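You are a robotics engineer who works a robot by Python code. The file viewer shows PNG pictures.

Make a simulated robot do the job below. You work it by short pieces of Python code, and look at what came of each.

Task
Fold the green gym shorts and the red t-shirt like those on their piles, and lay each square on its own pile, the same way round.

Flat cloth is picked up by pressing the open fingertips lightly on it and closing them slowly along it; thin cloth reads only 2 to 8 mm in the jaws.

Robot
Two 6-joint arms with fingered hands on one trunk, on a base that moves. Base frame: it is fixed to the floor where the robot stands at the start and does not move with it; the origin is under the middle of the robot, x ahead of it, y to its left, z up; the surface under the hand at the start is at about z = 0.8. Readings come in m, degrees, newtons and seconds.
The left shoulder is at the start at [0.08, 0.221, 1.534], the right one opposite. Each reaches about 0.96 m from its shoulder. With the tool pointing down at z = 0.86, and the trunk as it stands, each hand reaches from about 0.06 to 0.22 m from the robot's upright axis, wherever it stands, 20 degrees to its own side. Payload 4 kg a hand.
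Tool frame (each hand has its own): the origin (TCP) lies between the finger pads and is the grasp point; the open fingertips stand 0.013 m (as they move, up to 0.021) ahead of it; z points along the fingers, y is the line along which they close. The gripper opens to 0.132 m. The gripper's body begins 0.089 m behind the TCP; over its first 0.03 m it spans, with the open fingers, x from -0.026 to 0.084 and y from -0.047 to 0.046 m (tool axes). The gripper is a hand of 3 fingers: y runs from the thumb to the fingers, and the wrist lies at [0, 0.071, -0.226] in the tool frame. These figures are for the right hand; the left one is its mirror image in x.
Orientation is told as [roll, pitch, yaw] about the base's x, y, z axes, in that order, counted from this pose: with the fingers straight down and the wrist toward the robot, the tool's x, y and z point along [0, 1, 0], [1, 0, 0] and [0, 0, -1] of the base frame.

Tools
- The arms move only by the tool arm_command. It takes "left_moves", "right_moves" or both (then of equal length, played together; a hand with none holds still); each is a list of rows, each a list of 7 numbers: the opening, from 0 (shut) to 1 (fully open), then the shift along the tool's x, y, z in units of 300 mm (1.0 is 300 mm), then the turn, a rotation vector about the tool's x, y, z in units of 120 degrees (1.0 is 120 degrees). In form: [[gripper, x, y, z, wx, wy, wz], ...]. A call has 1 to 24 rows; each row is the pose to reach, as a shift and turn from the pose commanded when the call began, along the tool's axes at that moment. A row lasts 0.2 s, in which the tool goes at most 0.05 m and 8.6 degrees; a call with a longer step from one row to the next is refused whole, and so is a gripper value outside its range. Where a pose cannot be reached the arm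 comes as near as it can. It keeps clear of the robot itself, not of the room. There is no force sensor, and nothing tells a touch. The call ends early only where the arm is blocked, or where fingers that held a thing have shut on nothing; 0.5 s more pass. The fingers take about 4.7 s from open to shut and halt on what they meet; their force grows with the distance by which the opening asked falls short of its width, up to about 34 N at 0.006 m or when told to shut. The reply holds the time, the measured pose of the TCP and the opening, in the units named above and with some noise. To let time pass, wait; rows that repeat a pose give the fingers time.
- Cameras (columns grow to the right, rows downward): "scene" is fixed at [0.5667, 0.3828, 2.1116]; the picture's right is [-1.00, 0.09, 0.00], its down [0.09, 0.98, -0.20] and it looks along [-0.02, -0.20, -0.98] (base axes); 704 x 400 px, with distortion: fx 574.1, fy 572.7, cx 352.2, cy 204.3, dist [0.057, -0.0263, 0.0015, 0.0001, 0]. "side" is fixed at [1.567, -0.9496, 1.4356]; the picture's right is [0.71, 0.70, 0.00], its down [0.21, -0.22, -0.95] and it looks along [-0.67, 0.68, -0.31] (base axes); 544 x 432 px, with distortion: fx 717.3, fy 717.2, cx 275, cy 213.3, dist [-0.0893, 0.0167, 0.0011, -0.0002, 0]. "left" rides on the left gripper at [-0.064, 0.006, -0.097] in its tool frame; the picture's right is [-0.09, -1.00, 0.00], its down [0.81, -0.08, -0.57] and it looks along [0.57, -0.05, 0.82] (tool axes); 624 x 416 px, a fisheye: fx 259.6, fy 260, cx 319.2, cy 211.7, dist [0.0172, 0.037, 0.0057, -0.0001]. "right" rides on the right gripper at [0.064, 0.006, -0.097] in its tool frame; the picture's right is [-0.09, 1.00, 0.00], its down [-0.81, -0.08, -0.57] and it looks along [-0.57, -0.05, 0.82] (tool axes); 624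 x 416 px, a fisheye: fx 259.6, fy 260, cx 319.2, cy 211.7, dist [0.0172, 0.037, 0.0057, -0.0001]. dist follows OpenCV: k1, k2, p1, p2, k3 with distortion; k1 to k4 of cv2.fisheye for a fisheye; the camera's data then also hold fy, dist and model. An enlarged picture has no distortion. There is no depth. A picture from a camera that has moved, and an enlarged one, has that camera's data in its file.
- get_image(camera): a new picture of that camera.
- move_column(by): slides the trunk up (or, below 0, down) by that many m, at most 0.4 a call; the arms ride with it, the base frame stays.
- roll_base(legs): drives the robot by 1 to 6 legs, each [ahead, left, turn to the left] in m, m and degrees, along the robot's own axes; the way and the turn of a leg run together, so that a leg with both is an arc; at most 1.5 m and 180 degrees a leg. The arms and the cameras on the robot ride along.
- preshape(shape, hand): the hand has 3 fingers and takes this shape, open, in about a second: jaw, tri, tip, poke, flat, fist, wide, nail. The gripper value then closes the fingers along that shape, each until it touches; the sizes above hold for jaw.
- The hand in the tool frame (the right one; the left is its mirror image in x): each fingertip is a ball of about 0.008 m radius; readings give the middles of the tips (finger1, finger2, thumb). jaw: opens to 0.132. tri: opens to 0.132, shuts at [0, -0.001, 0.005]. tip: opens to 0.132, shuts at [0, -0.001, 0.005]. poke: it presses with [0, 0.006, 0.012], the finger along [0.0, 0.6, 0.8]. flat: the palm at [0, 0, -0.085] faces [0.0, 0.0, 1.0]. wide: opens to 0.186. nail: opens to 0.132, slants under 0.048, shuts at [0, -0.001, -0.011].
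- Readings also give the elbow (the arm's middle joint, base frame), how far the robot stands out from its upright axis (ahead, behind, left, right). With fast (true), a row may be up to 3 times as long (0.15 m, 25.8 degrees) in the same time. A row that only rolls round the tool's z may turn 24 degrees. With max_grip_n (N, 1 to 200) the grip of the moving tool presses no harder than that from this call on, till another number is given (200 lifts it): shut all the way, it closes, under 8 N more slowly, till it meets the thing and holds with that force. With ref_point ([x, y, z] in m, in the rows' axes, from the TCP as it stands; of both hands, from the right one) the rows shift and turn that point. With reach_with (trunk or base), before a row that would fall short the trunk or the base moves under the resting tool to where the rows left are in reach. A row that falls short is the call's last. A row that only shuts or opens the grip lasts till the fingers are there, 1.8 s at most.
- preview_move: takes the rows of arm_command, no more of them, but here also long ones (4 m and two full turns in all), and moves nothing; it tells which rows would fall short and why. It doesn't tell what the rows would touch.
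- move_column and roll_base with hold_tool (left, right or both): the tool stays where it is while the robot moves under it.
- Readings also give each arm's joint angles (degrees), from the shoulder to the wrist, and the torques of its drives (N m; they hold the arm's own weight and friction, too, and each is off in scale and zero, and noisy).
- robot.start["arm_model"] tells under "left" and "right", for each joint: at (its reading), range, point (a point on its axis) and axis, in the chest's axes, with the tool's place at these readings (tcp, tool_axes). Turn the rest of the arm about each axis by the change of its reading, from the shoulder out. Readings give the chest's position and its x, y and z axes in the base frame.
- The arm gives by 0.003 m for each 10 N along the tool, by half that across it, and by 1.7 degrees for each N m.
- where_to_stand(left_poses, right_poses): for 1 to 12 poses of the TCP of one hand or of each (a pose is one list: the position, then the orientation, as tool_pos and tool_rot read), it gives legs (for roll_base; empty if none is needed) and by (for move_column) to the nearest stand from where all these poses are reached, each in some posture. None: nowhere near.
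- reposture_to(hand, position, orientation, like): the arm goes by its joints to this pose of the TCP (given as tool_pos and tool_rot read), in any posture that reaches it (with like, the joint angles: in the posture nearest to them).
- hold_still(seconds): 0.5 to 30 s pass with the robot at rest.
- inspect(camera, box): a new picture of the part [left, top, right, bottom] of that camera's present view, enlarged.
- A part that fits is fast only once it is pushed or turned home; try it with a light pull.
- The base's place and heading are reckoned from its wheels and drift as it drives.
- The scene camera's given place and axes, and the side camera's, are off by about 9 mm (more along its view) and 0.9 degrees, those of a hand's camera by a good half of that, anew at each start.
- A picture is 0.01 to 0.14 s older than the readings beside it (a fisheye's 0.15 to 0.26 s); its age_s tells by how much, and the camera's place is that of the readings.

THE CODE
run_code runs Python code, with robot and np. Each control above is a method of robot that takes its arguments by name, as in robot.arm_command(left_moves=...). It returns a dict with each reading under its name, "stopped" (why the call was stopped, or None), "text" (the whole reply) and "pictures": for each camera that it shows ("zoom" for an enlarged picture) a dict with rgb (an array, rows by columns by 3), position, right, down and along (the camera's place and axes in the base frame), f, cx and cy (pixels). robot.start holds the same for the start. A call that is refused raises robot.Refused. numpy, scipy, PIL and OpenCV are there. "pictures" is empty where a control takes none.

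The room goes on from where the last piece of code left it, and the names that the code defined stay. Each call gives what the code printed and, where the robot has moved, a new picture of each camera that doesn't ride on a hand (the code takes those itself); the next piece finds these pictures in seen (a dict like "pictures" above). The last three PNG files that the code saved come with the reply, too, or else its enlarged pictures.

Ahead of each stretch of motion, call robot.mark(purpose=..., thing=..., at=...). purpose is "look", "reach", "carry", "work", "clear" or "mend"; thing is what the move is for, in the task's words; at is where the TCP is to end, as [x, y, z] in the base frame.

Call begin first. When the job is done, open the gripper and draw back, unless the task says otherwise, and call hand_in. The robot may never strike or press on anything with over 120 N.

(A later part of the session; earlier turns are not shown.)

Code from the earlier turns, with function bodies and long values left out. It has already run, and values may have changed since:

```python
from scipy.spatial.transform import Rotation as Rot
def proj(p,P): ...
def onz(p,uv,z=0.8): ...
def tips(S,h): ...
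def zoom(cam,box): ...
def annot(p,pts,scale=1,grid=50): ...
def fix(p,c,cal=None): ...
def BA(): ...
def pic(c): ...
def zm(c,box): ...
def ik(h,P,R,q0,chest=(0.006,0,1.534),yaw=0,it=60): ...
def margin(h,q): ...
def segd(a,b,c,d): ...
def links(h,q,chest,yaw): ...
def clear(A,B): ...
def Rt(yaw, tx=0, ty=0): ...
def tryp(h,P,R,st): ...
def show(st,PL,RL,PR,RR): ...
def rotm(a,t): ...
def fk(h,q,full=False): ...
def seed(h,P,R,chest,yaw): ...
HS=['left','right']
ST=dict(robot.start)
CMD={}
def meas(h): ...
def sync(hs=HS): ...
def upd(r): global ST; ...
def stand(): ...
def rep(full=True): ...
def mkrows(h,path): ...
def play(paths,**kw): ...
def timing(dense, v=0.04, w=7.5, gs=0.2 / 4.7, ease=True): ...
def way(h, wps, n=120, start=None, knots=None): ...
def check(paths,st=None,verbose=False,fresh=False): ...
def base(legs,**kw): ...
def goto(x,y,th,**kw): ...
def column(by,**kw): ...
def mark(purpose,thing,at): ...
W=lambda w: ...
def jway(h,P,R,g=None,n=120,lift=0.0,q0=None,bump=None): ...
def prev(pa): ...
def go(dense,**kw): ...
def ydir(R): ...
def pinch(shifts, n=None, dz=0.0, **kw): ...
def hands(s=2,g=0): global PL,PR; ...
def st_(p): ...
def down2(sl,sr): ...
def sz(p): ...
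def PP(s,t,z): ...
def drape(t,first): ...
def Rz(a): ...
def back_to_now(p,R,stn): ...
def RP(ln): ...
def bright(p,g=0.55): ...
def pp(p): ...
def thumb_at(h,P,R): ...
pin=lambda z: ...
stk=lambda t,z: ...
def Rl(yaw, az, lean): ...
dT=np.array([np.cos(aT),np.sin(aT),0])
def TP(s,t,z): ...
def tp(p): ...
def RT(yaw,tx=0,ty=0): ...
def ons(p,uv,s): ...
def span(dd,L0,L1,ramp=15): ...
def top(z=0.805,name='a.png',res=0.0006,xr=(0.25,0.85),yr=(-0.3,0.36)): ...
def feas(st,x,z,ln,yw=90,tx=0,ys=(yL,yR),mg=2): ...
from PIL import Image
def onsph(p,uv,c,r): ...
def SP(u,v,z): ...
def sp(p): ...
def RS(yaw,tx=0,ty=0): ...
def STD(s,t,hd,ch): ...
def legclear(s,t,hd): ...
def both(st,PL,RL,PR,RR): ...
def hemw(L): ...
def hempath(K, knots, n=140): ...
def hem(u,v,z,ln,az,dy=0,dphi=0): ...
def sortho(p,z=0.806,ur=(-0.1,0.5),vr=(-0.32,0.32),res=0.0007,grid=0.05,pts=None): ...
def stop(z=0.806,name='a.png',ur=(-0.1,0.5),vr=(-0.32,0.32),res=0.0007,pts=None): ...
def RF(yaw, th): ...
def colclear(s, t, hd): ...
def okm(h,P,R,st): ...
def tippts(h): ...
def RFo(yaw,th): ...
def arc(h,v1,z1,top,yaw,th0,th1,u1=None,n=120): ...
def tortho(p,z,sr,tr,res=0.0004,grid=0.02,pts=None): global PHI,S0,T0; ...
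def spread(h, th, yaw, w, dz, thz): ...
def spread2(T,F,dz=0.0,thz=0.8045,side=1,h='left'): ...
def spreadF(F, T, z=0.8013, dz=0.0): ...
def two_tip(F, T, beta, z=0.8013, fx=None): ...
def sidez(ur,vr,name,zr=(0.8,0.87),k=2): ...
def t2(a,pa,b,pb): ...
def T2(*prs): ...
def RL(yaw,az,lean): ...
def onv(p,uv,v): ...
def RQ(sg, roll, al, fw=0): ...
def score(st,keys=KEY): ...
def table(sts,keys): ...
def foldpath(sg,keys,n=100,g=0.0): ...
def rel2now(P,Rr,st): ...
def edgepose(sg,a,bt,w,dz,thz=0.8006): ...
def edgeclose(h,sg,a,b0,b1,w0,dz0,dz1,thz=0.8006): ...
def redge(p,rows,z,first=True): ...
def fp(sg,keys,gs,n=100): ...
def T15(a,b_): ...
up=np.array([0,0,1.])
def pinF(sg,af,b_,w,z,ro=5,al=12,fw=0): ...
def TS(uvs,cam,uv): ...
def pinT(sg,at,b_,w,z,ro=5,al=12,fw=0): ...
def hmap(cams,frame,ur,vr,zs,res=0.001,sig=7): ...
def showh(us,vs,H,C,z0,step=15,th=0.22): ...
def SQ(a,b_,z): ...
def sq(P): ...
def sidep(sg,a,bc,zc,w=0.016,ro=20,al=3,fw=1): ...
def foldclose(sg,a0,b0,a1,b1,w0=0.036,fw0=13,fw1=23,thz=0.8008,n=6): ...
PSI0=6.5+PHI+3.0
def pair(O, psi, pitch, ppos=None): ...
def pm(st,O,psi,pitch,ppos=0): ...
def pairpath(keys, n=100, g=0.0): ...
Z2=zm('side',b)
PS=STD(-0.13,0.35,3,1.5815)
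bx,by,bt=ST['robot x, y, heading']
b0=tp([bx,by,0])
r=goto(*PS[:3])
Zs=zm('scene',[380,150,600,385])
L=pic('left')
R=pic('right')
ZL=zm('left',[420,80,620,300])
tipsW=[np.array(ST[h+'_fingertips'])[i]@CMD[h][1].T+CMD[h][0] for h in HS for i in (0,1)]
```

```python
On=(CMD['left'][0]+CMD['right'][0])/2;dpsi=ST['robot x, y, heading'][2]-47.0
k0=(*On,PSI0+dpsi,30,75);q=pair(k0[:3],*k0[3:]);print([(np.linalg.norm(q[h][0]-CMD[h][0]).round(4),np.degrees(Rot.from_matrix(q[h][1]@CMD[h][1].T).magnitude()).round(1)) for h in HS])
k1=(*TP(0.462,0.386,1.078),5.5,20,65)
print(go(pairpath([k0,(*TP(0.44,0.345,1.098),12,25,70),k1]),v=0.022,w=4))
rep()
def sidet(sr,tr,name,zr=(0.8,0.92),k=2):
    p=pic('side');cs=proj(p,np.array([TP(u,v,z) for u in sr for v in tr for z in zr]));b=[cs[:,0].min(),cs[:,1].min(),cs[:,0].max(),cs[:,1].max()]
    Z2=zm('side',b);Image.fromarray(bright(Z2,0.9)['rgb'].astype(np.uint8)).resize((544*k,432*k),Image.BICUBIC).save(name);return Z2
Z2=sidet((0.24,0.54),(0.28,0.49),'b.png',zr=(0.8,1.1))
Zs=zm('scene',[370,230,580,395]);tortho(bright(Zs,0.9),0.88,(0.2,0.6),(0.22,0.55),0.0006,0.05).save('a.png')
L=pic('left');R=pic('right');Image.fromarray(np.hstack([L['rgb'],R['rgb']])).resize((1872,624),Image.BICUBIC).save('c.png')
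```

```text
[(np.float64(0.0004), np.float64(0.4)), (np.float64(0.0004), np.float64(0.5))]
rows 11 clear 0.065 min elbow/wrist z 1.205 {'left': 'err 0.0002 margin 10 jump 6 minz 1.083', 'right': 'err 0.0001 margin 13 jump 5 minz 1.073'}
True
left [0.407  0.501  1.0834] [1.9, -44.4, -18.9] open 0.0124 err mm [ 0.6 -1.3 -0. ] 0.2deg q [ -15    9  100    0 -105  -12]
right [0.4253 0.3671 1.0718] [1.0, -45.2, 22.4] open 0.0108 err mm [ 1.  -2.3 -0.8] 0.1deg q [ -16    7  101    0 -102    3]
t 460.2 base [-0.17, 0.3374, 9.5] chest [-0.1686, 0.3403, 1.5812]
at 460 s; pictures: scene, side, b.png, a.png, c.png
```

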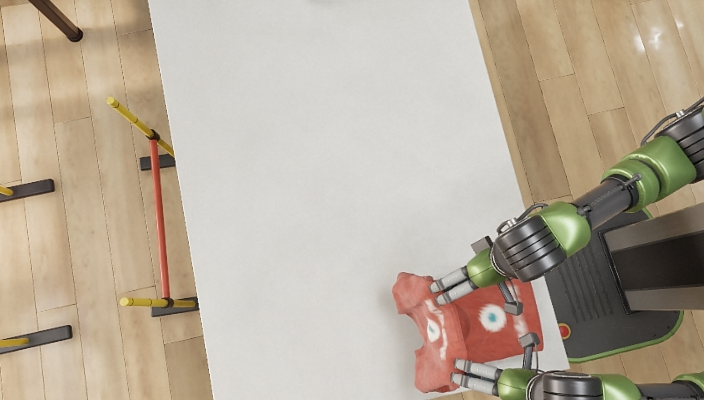

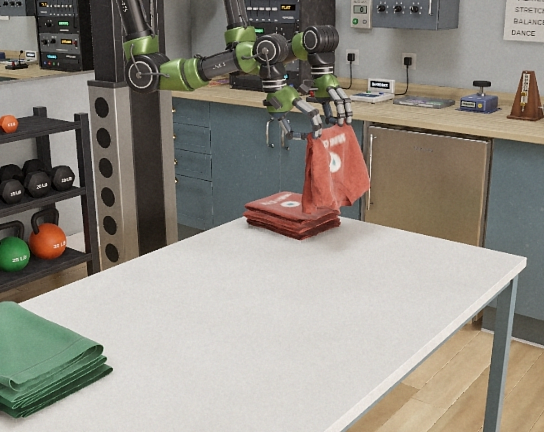

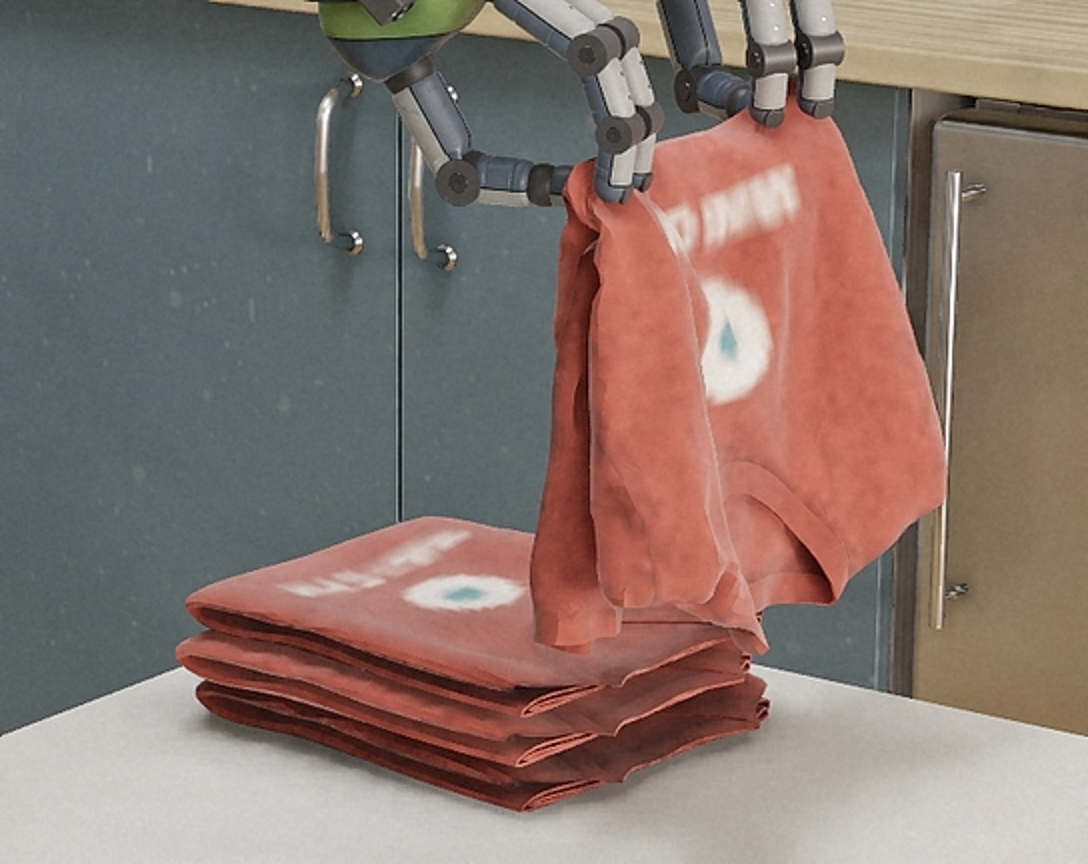

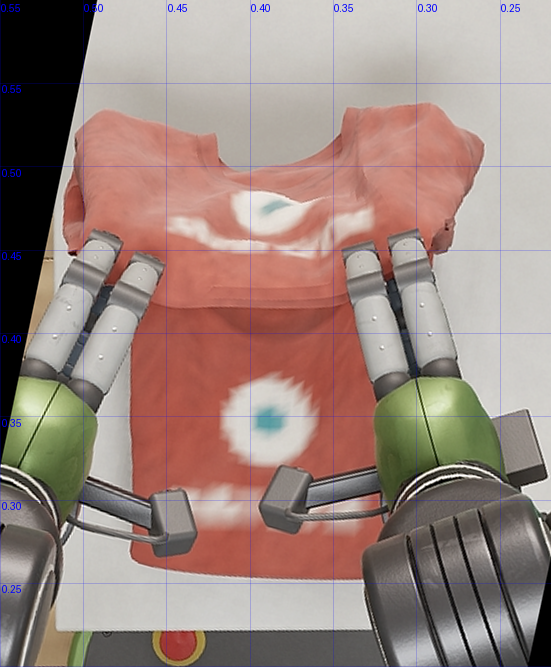

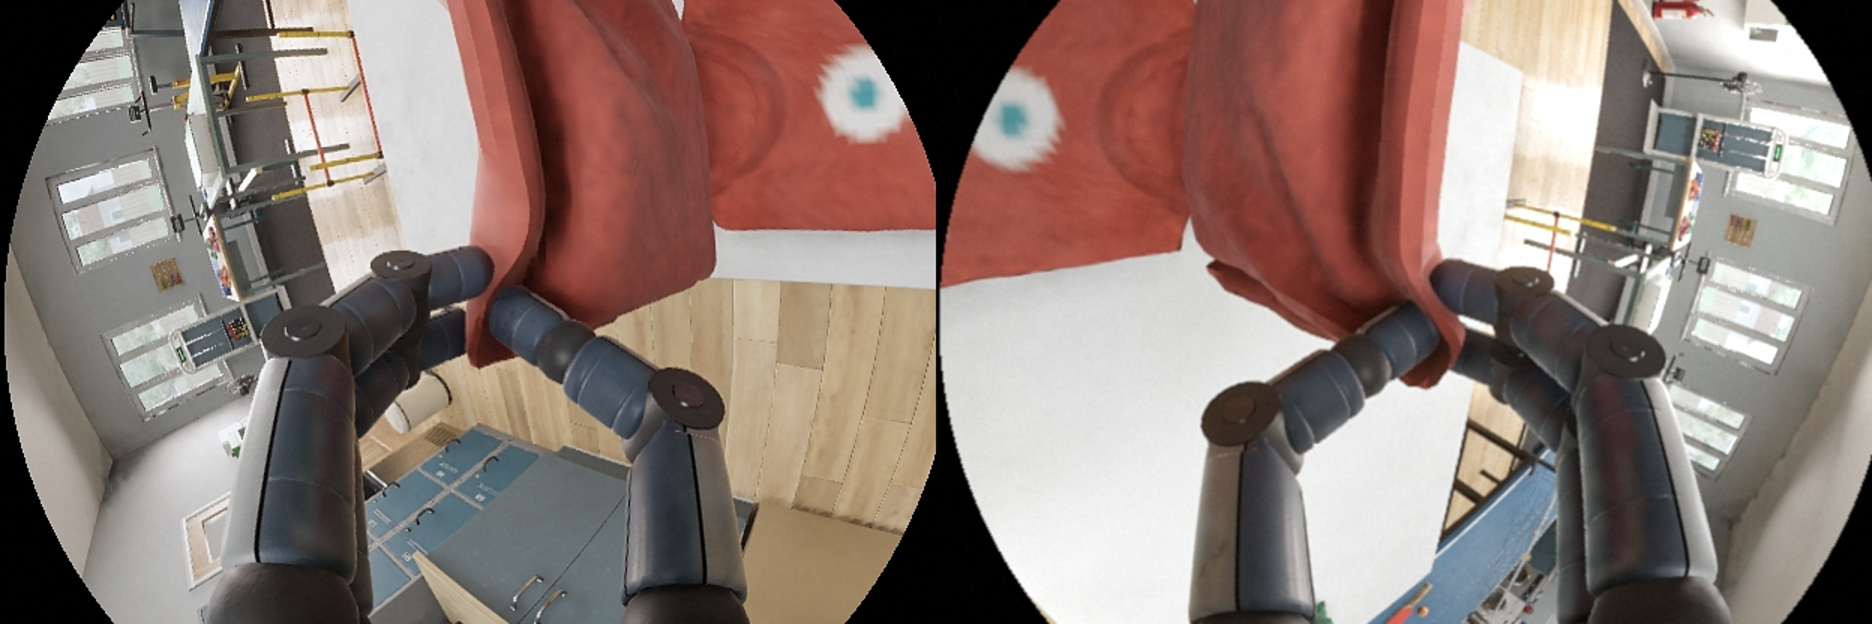

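```python
k2=(*TP(0.33,0.386,0.992),5.5,22,40)
print(go(pairpath([k1,(*TP(0.458,0.386,1.053),5.5,17,65),(*TP(0.425,0.386,1.042),5.5,16,62),(*TP(0.38,0.386,1.027),5.5,18,52),k2]),v=0.014,w=4))
rep()
Z2=sidet((0.24,0.54),(0.28,0.49),'b.png',zr=(0.8,1.0))
Zs=zm('scene',[370,230,580,395]);tortho(bright(Zs,0.9),0.87,(0.2,0.6),(0.22,0.55),0.0006,0.05).save('a.png')
L=pic('left');R=pic('right');Image.fromarray(np.hstack([L['rgb'],R['rgb']])).resize((1872,624),Image.BICUBIC).save('c.png')
```

```text
rows 14 clear 0.065 min elbow/wrist z 1.194 {'left': 'err 0.0002 margin 11 jump 3 minz 0.996', 'right': 'err 0.0002 margin 13 jump 3 minz 0.988'}
True
left [0.2734 0.4857 0.996 ] [3.0, -46.1, -19.7] open 0.0124 err mm [ 0.2 -1.4  0.1] 0.2deg q [-21 -13 108  -1 -89  -6]
right [0.2961 0.3524 0.9878] [0.3, -47.0, 22.7] open 0.0108 err mm [ 0.9 -2.2 -0.3] 0.2deg q [-25 -13 107  -1 -87  12]
t 463.6 base [-0.17, 0.3374, 9.5] chest [-0.1706, 0.34, 1.5812]
at 464 s; pictures: scene, side, b.png, a.png, c.png
```

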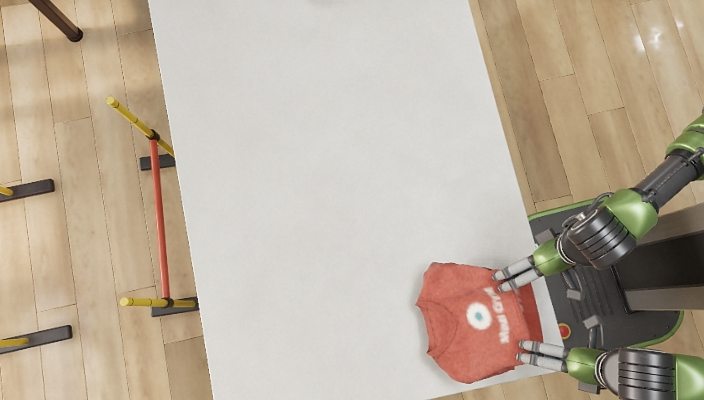

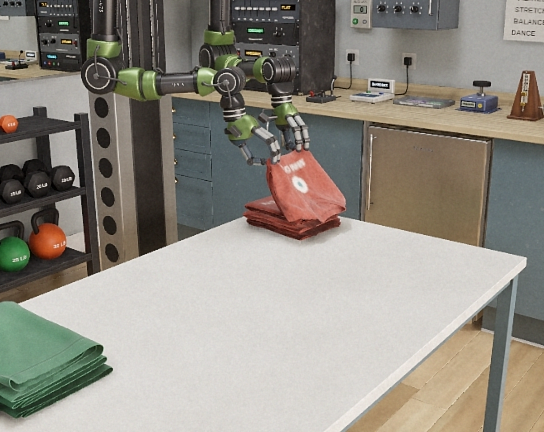

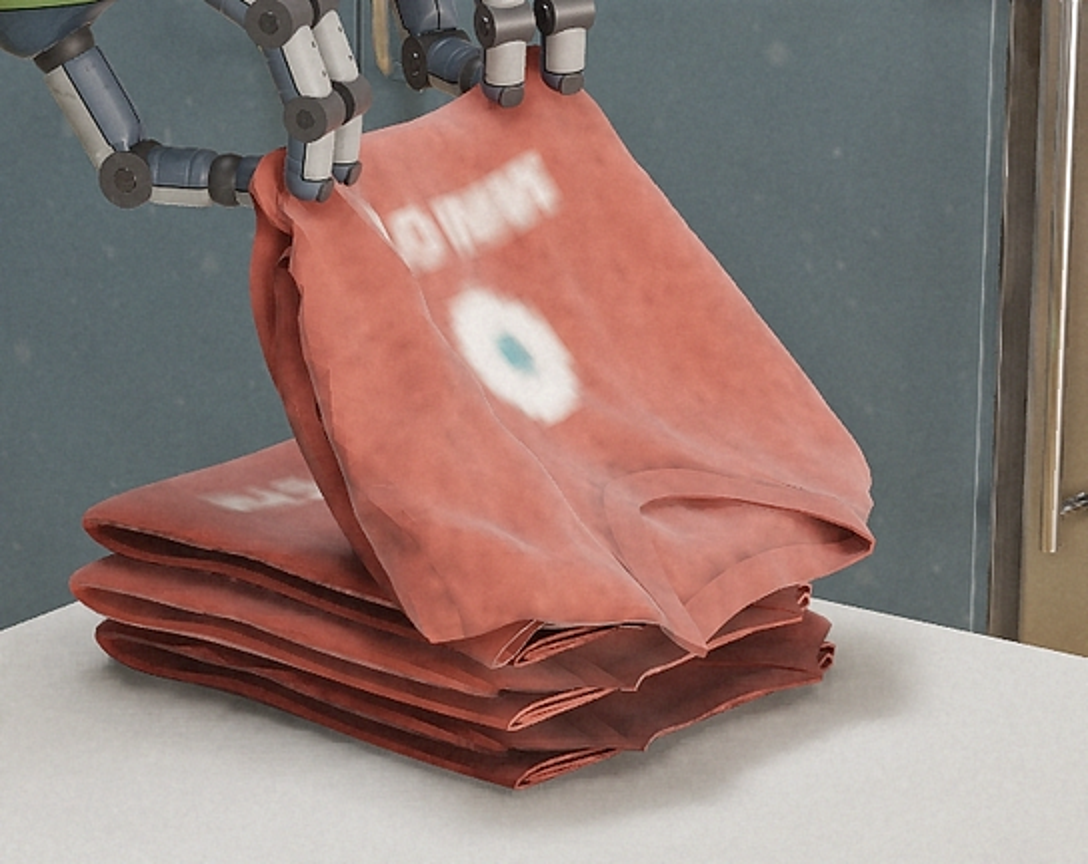

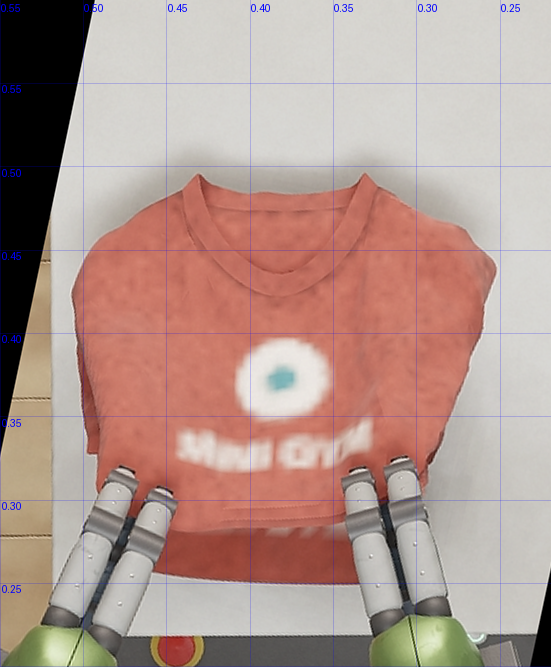

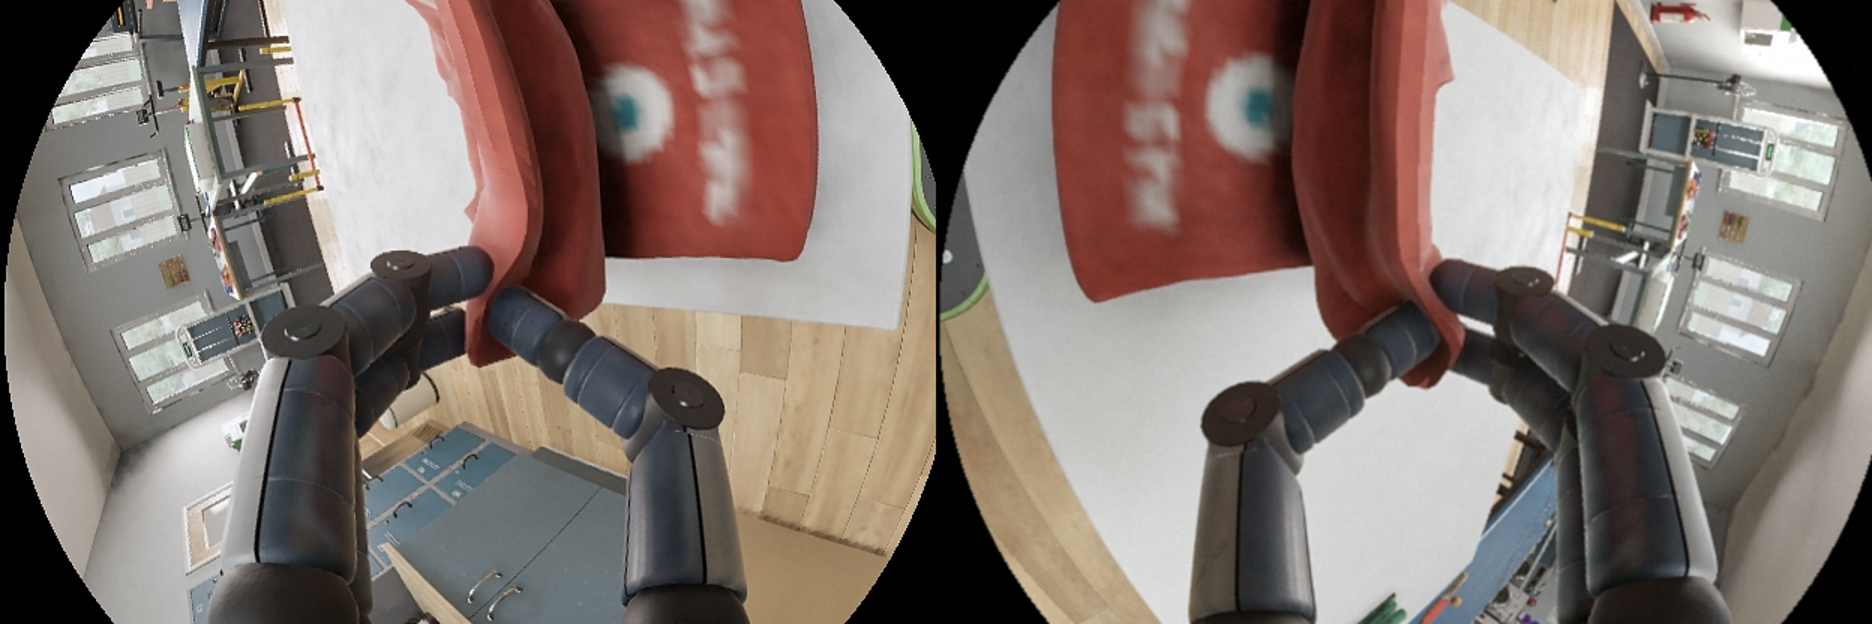

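```python
ES=STD(0.0,0.02,0,1.5812)
for ch in (1.58,1.5,1.45):
    s_=STD(0.0,0.02,0,ch);print(ch,[pm(s_,TP(a,0.02,z),6.5,pt,pp_) for a,z,pt,pp_ in [(0.68,1.02,20,65),(0.66,0.99,16,62),(0.56,0.94,22,40),(0.485,0.835,15,0)]])
print([round(legclear(-0.13+0.13*k,0.35-0.33*k,3-3*k),3) for k in np.linspace(0,1,9)])
mark('mend','red t-shirt',TP(0.485,0.02,0.835))
if go(pairpath([k2,(*TP(0.39,0.386,1.045),5.5,20,55),(*TP(0.47,0.386,1.095),7,22,65),(*TP(0.53,0.385,1.10),9.5,22,65)]),v=0.025,w=4):
    r=goto(*ES[:3]);print(r.get('stopped'))
rep();print({h:tp(CMD[h][0]).round(3) for h in HS})
Z2=sidet((0.55,0.8),(-0.12,0.16),'b.png',zr=(0.85,1.13))
Zs=zm('scene',[410,255,560,380]);tortho(bright(Zs,0.9),0.853,(0.2,0.52),(0.24,0.53)).save('a.png')
```

```text
1.58 [' 24  27 c0.06', ' 24  27 c0.06', ' 34  36 c0.06', ' 44  45 c0.06']
1.5 [' 11  14 c0.06', ' 11  13 c0.06', ' 21  23 c0.06', ' 30  31 c0.06']
1.45 ['  4   6 c0.06', '  3   6 c0.06', ' 12  15 c0.06', ' 21  22 c0.06']
[np.float64(0.089), np.float64(0.073), np.float64(0.058), np.float64(0.042), np.float64(0.041), np.float64(0.067), np.float64(0.106), np.float64(0.148), np.float64(0.191)]
rows 12 clear 0.065 min elbow/wrist z 1.203 {'left': 'err 0.0001 margin 10 jump 4 minz 1.004', 'right': 'err 0.0001 margin 13 jump 4 minz 0.996'}
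None
left [0.644  0.1559 1.1058] [2.9, -46.3, -19.1] open 0.0124 err mm [0. 0. 0.] 0.0deg q [ -15   18   92   -1 -103   -9]
right [0.6642 0.022  1.0949] [-0.3, -47.2, 23.7] open 0.0108 err mm [0. 0. 0.] 0.0deg q [ -13   17   91    0 -100   -4]
t 469.3 base [-0.0061, 0.0282, 6.3] chest [-0.0027, 0.0294, 1.5812]
{'left': array([0.658, 0.082, 1.106]), 'right': array([ 0.662, -0.053,  1.095])}
at 470 s; pictures: scene, side, b.png, a.png
```

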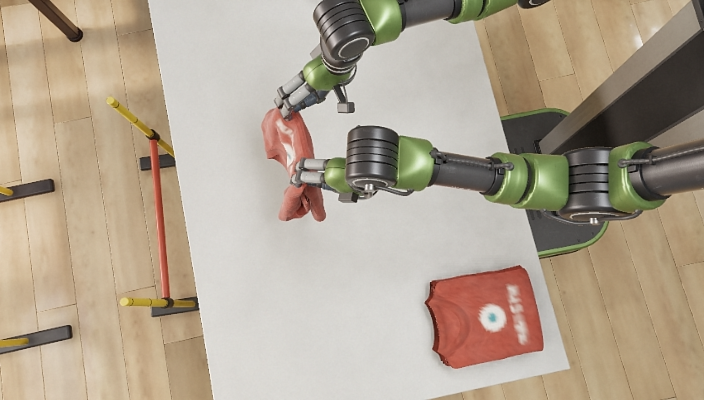

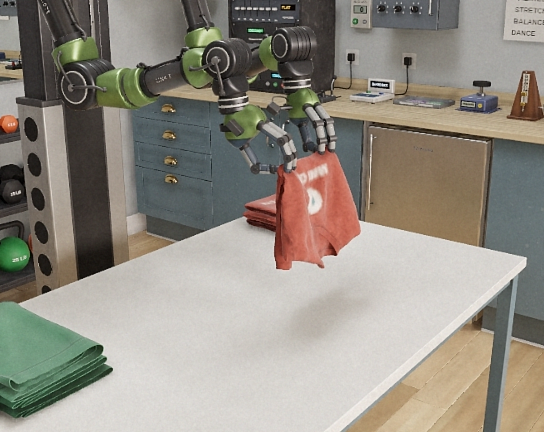

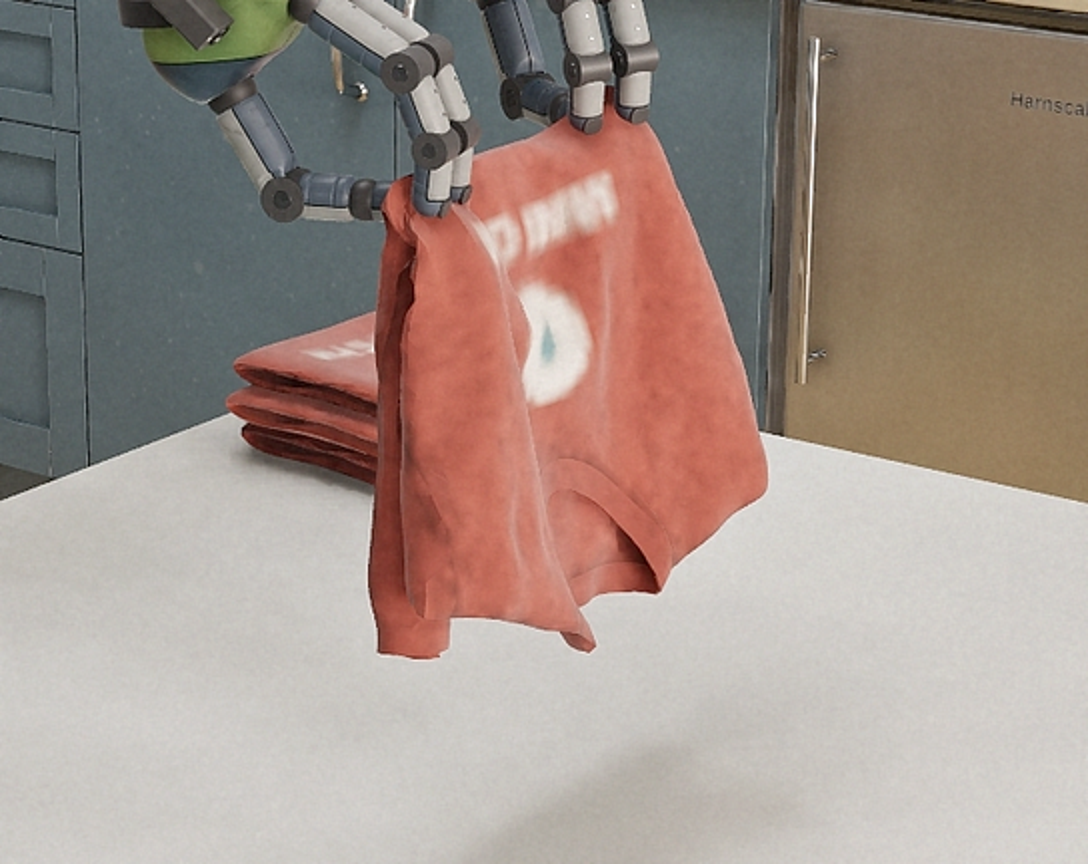

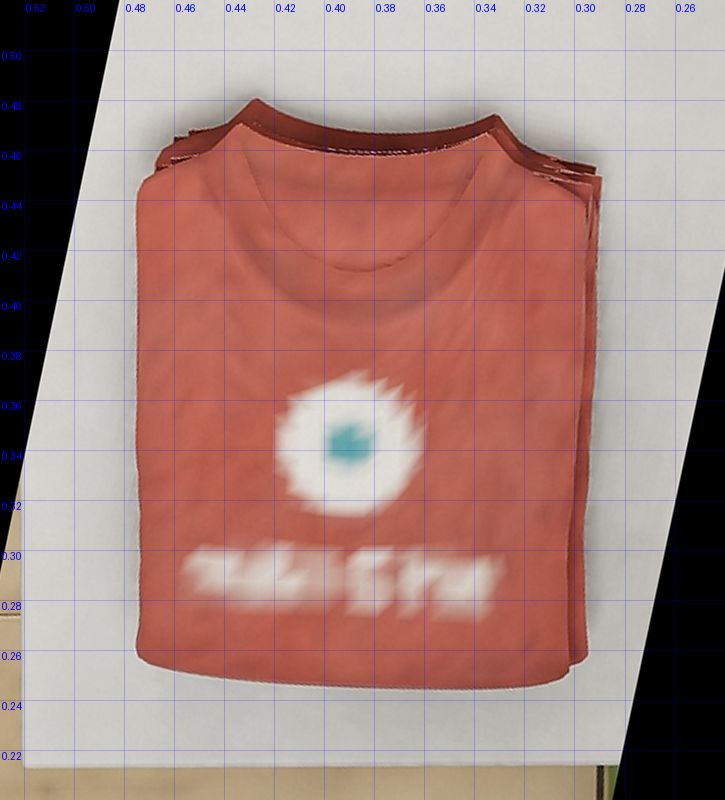

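```python
On=(CMD['left'][0]+CMD['right'][0])/2;k0=(*On,6.3,22,65);q=pair(k0[:3],*k0[3:]);print([(np.linalg.norm(q[h][0]-CMD[h][0]).round(4),np.degrees(Rot.from_matrix(q[h][1]@CMD[h][1].T).magnitude()).round(1)) for h in HS])
tt=0.015
kk=[k0,(*TP(0.672,tt,1.035),6.5,19,65),(*TP(0.668,tt,1.001),6.5,17,65),(*TP(0.635,tt,0.989),6.5,16,62),(*TP(0.59,tt,0.974),6.5,18,52),(*TP(0.54,tt,0.939),6.5,20,40),(*TP(0.495,tt,0.88),6.5,18,20),(*TP(0.475,tt,0.83),6.5,8,0)]
mark('mend','red t-shirt',TP(0.475,tt,0.83))
ok1=go(pairpath(kk),v=0.02,w=5)
# from here on the shirt frame is the table frame, shifted to the shirt
PHI,S0,T0=0.0,0.0,tt;AX=0.0
def SQ(a,b_,z): return SP(a,b_,z)
def sq(P): return sp(P)
if ok1:
    dd={}
    for h,sg in (('left',1),('right',-1)):
        p0,Rr=CMD[h];bk=-dT if False else (SP(0,0,0)-SP(1,0,0))
        dd[h]=way(h,[(p0,Rr,W(0.018)),(p0+0.004*bk+0.004*up,Rr,W(0.036)),(p0+0.008*bk+0.05*up,Rr,W(0.04))],knots=[0,1,2,3])
    go(dd,v=0.02)
rep()
Z=stop(0.82,'a.png',ur=(0.4,0.76),vr=(-0.2,0.2),res=0.0005)
Z2=sidez((0.42,0.72),(-0.14,0.14),'b.png',zr=(0.8,0.87))
```

```text
[(np.float64(0.0007), np.float64(0.2)), (np.float64(0.0007), np.float64(0.5))]
rows 21 clear 0.065 min elbow/wrist z 1.056 {'left': 'err 0.0000 margin 14 jump 4 minz 0.830', 'right': 'err 0.0000 margin 16 jump 4 minz 0.830'}
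rows 11 clear 0.065 min elbow/wrist z 1.056 {'left': 'err 0.0002 margin 29 jump 5 minz 0.830', 'right': 'err 0.0002 margin 29 jump 5 minz 0.830'}
left [0.4496 0.1315 0.8804] [-3.9, -33.0, -14.5] open 0.0388 err mm [ 0.8 -2.1  0.4] 0.4deg q [-21  -2  82   3 -87  -2]
right [ 4.764e-01 -4.000e-04  8.794e-01] [5.2, -33.4, 20.7] open 0.0392 err mm [ 0.6 -2.3 -0.6] 0.2deg q [-18  -2  82   4 -86   0]
t 479.3 base [-0.009, 0.025, 6.2] chest [-0.0028, 0.025, 1.5812]
at 479 s; pictures: scene, side, a.png, b.png
```

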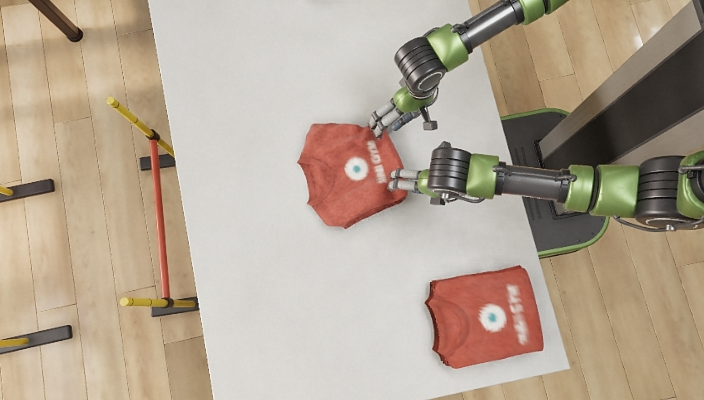

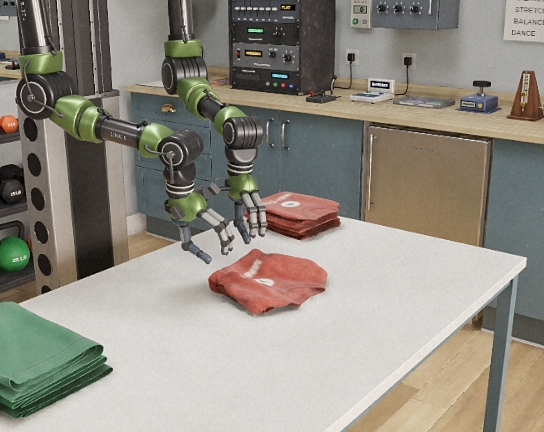

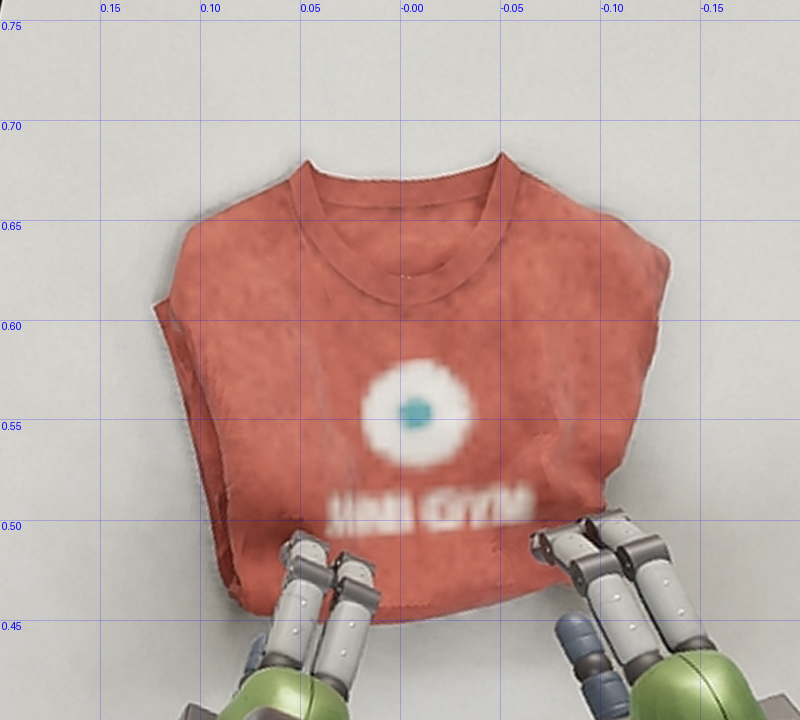

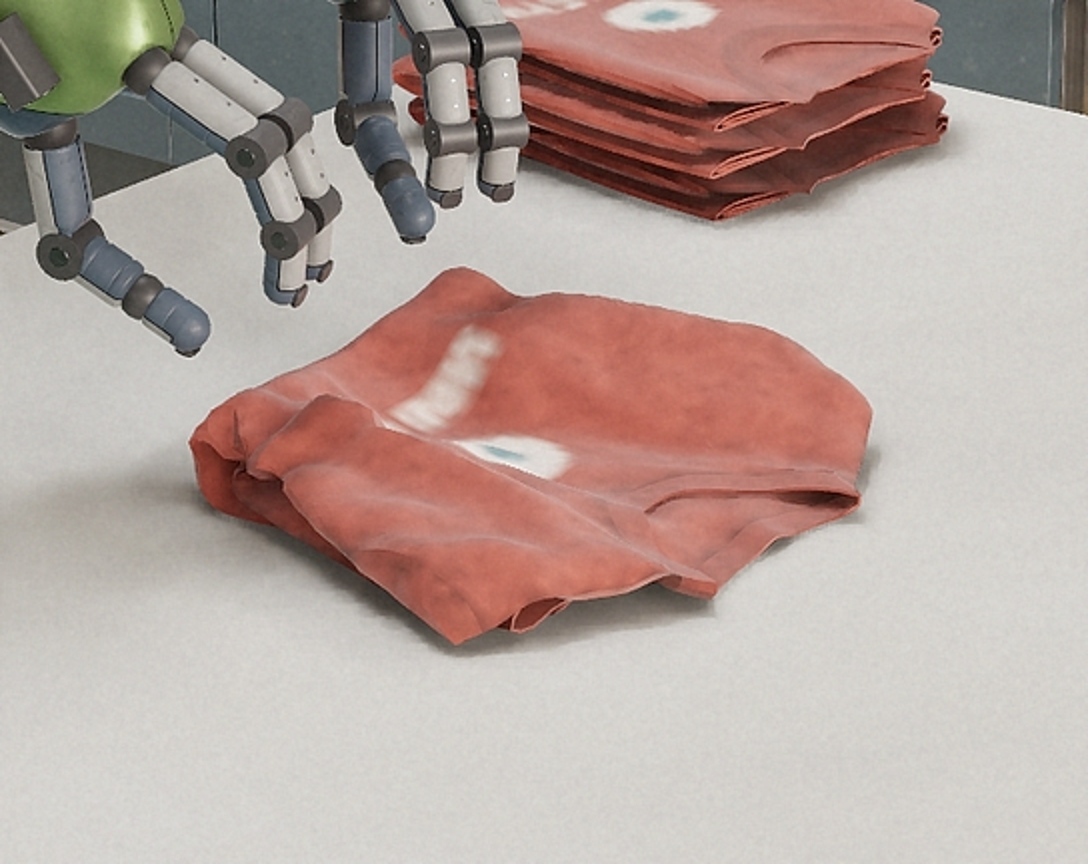

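```python
UK=lambda b0:[(0.615,b0,0.82,90,15,0),(0.60,b0,0.87,80,18,8),(0.55,b0,0.92,48,20,22),(0.46,b0,0.945,0,20,32),(0.37,b0,0.915,-55,24,18),(0.32,b0,0.865,-95,26,4),(0.305,b0,0.825,-105,26,0)]
pa=timing({'left':foldpath(1,UK(0.098)),'right':foldpath(-1,UK(-0.115))},v=0.03)
st=stand()
for ch in (1.58,1.54,1.51,1.48,1.45): print(ch,end=' ');check(pa,(st[0],st[1],st[2],ch),fresh=True)
Z2=sidez((0.56,0.7),(-0.15,0.14),'b.png',zr=(0.8,0.85))
print([onv(Z2,uv,0.11) for uv in [(800,300)]])
```

```text
1.58 rows 30 clear 0.143 min elbow/wrist z 1.058 {'left': 'err 0.0452 margin 10 jump 24 minz 0.825', 'right': 'err 1.6349 margin 0 jump 209 minz 0.825'}
1.54 rows 30 clear 0.143 min elbow/wrist z 1.045 {'left': 'err 0.0176 margin 12 jump 15 minz 0.825', 'right': 'err 0.0198 margin 10 jump 17 minz 0.825'}
1.51 rows 30 clear 0.143 min elbow/wrist z 1.032 {'left': 'err 0.0002 margin 7 jump 19 minz 0.825', 'right': 'err 0.0002 margin 5 jump 22 minz 0.825'}
1.48 rows 30 clear 0.143 min elbow/wrist z 1.032 {'left': 'err 0.0002 margin 2 jump 12 minz 0.825', 'right': 'err 0.0002 margin 1 jump 12 minz 0.825'}
1.45 rows 30 clear 0.137 min elbow/wrist z 1.032 {'left': 'err 0.0225 margin 0 jump 10 minz 0.825', 'right': 'err 0.0271 margin 0 jump 10 minz 0.825'}
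[array([0.624, 0.11 , 0.814])]
at 479 s; pictures: b.png
```

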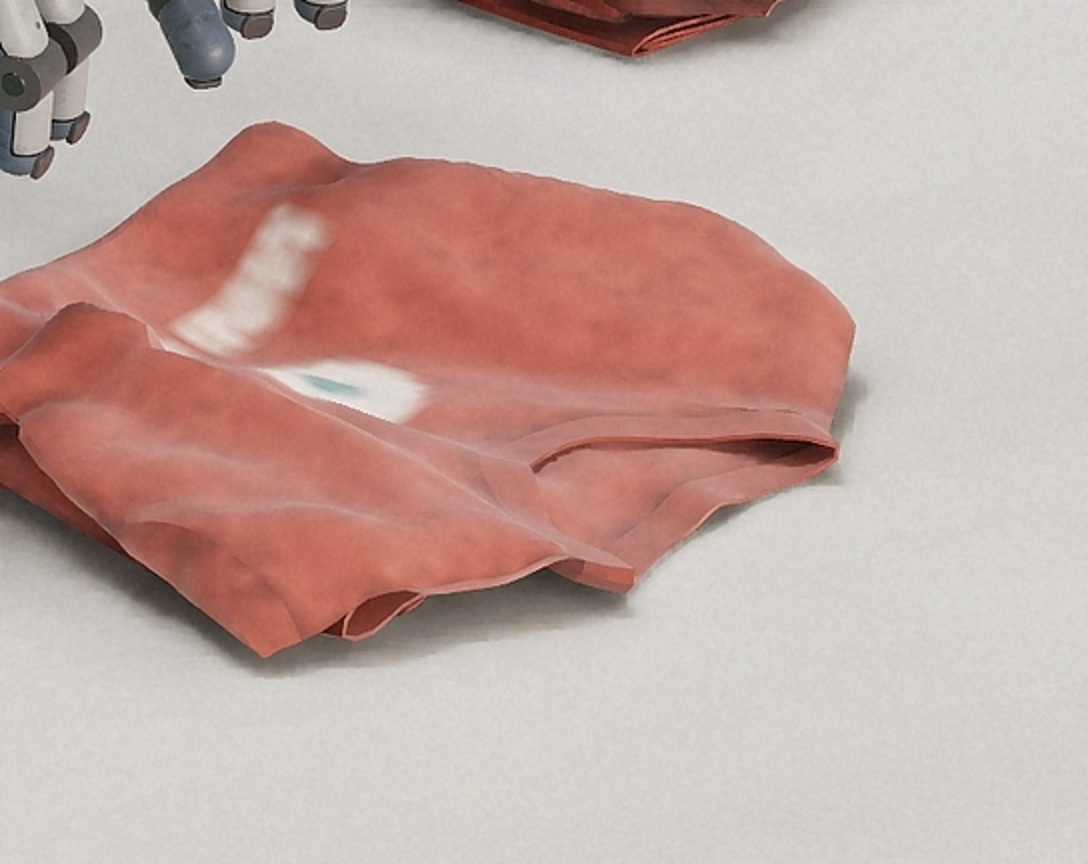

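```python
mark('mend','red t-shirt',SQ(0.618,0.112,0.875))
dz=0.086
dd={'left':way('left',[(SQ(0.55,0.10,0.935),RQ(1,35,12,22),W(0.038)),(SQ(0.615,0.112,0.875+dz),RQ(1,90,10,3),W(0.036))]),
    'right':way('right',[(SQ(0.55,-0.10,0.93),RQ(-1,35,12,22),W(0.038)),(SQ(0.605,-0.125,0.865+dz),RQ(-1,90,10,3),W(0.036))])}
if go(dd): column(-dz)
rep()
L=pic('left');R=pic('right');Image.fromarray(np.hstack([L['rgb'],R['rgb']])).resize((1872,624),Image.BICUBIC).save('c.png')
Image.fromarray(np.hstack([np.asarray(sortho(bright(L,0.9),0.825,(0.52,0.7),(-0.02,0.18),0.0003,0.02)),np.asarray(sortho(bright(R,0.9),0.808,(0.52,0.7),(-0.18,0.02),0.0003,0.02))])).save('a.png')
```

```text
rows 17 clear 0.070 min elbow/wrist z 1.111 {'left': 'err 0.0001 margin 18 jump 7 minz 0.885', 'right': 'err 0.0001 margin 18 jump 7 minz 0.884'}
left [0.5984 0.1933 0.8752] [-2.9, 9.9, 95.9] open 0.0368 err mm [0. 0. 0.] 0.0deg q [ -1  24  58  50 -82  83]
right [ 0.6156 -0.0427  0.8645] [3.1, 10.0, -83.2] open 0.036 err mm [0. 0. 0.] 0.0deg q [  2  23  58  50 -84  79]
t 484.9 base [-0.009, 0.025, 6.2] chest [-0.0002, 0.0252, 1.4948]
at 485 s; pictures: scene, side, c.png, a.png
```

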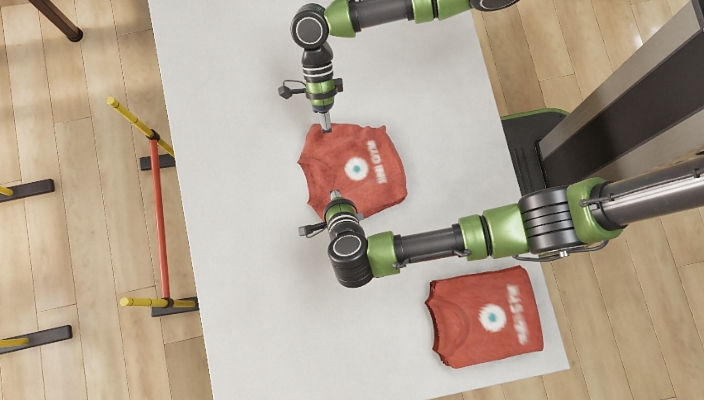

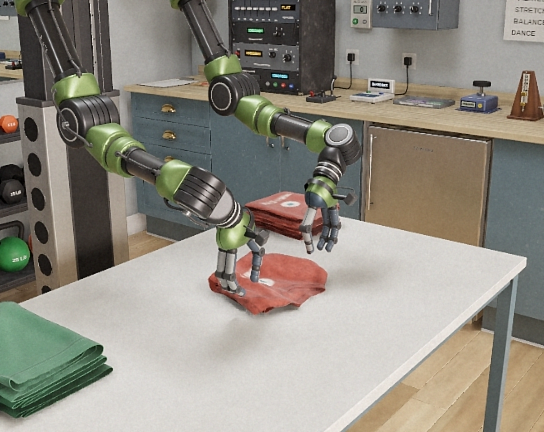

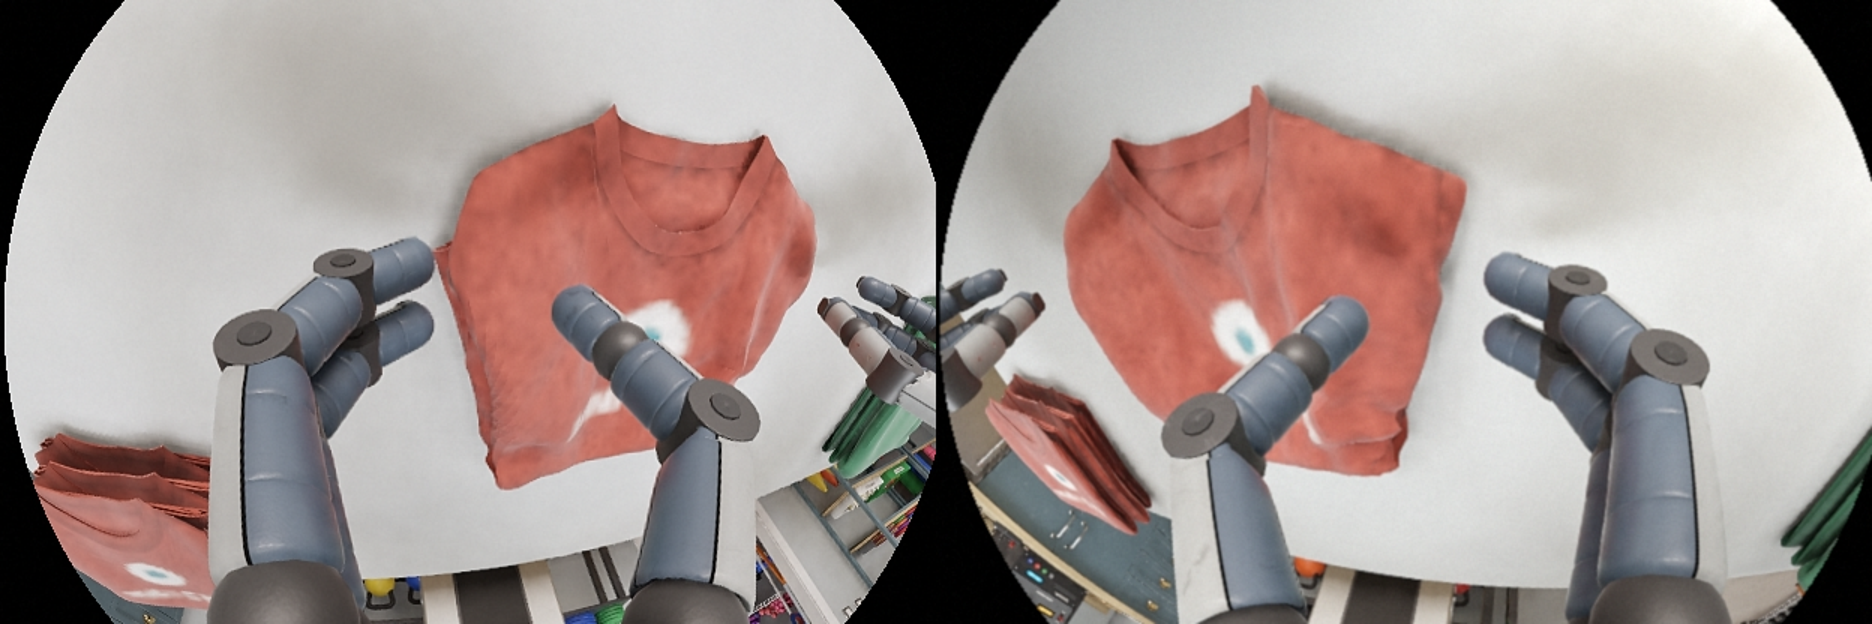

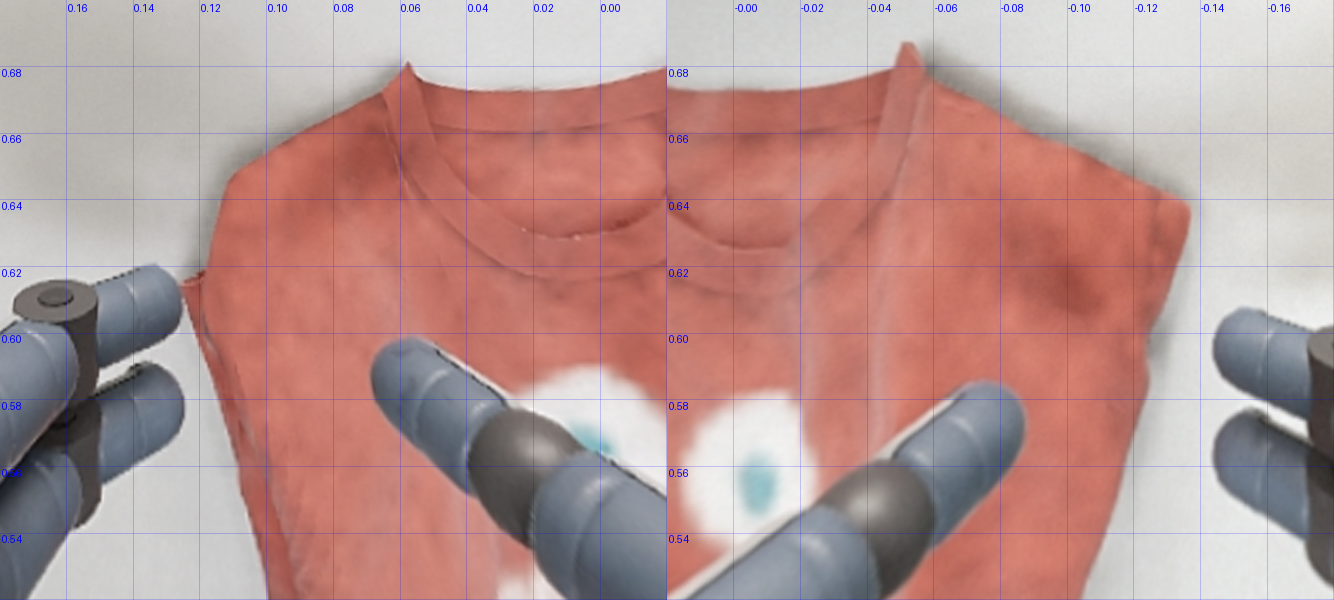

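```python
def outclose(sg,a,b0,b1,w0,z0,z1,al0,al1,n=6,ro=90,fw=1):
    Lp=[pinF(sg,a,b0+(b1-b0)*i/n,w0+(0.008-w0)*i/n,z0+(z1-z0)*i/n,ro,al0+(al1-al0)*i/n,fw) for i in range(n+1)]
    return Lp+[(Lp[-1][0],Lp[-1][1],0.0)]*3
FL=outclose(1,0.629,0.132,0.108,0.034,0.807,0.809,8,16);FR=outclose(-1,0.619,-0.148,-0.125,0.028,0.8006,0.8006,10,18)
mark('mend','red t-shirt',FL[-1][0])
dd={'left':way('left',[(FL[0][0]+0.028*up,FL[0][1],FL[0][2]),FL[0]]),'right':way('right',[(FR[0][0]+0.028*up,FR[0][1],FR[0][2]),FR[0]])}
if go(dd,v=0.014):
    pa={'left':FL[1:],'right':FR[1:]};check(pa);print(prev(pa) and play(pa))
rep()
L=pic('left');R=pic('right');Image.fromarray(np.hstack([L['rgb'],R['rgb']])).resize((1872,624),Image.BICUBIC).save('c.png')
```

```text
rows 6 clear 0.160 min elbow/wrist z 1.028 {'left': 'err 0.0000 margin 26 jump 6 minz 0.824', 'right': 'err 0.0000 margin 26 jump 6 minz 0.818'}
rows 9 clear 0.144 min elbow/wrist z 1.015 {'left': 'err 0.0025 margin 8 jump 7 minz 0.824', 'right': 'err 0.0076 margin 3 jump 7 minz 0.818'}
right hand would fall short: row 9 (row 9: the arm is stretched; short by 0.003 m and 1.0 degrees; the last pose is in reach with the trunk moved by -0.1 m; with reach_with the robot looks for a place from which the rows are in reach)
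left fingertips at the last pose, as now bent (base frame): [[0.621, 0.207, 0.814], [0.597, 0.204, 0.813], [0.614, 0.157, 0.829]]
right fingertips at the last pose, as now bent (base frame): [[0.639, -0.047, 0.806], [0.615, -0.05, 0.806], [0.622, -0.007, 0.821]]
False
left [0.6102 0.1935 0.8236] [-1.2, 7.9, 96.2] open 0.034 err mm [-0.7  0.1 -0.3] 0.3deg q [ -2  34  33  51 -73  73]
right [ 0.6273 -0.0416  0.8181] [0.9, 10.0, -83.2] open 0.0282 err mm [-0.3 -0.1  0.3] 0.2deg q [  2  34  32  52 -76  68]
t 487.5 base [-0.009, 0.025, 6.2] chest [-0.0007, 0.0251, 1.4952]
at 488 s; pictures: scene, side, c.png
```

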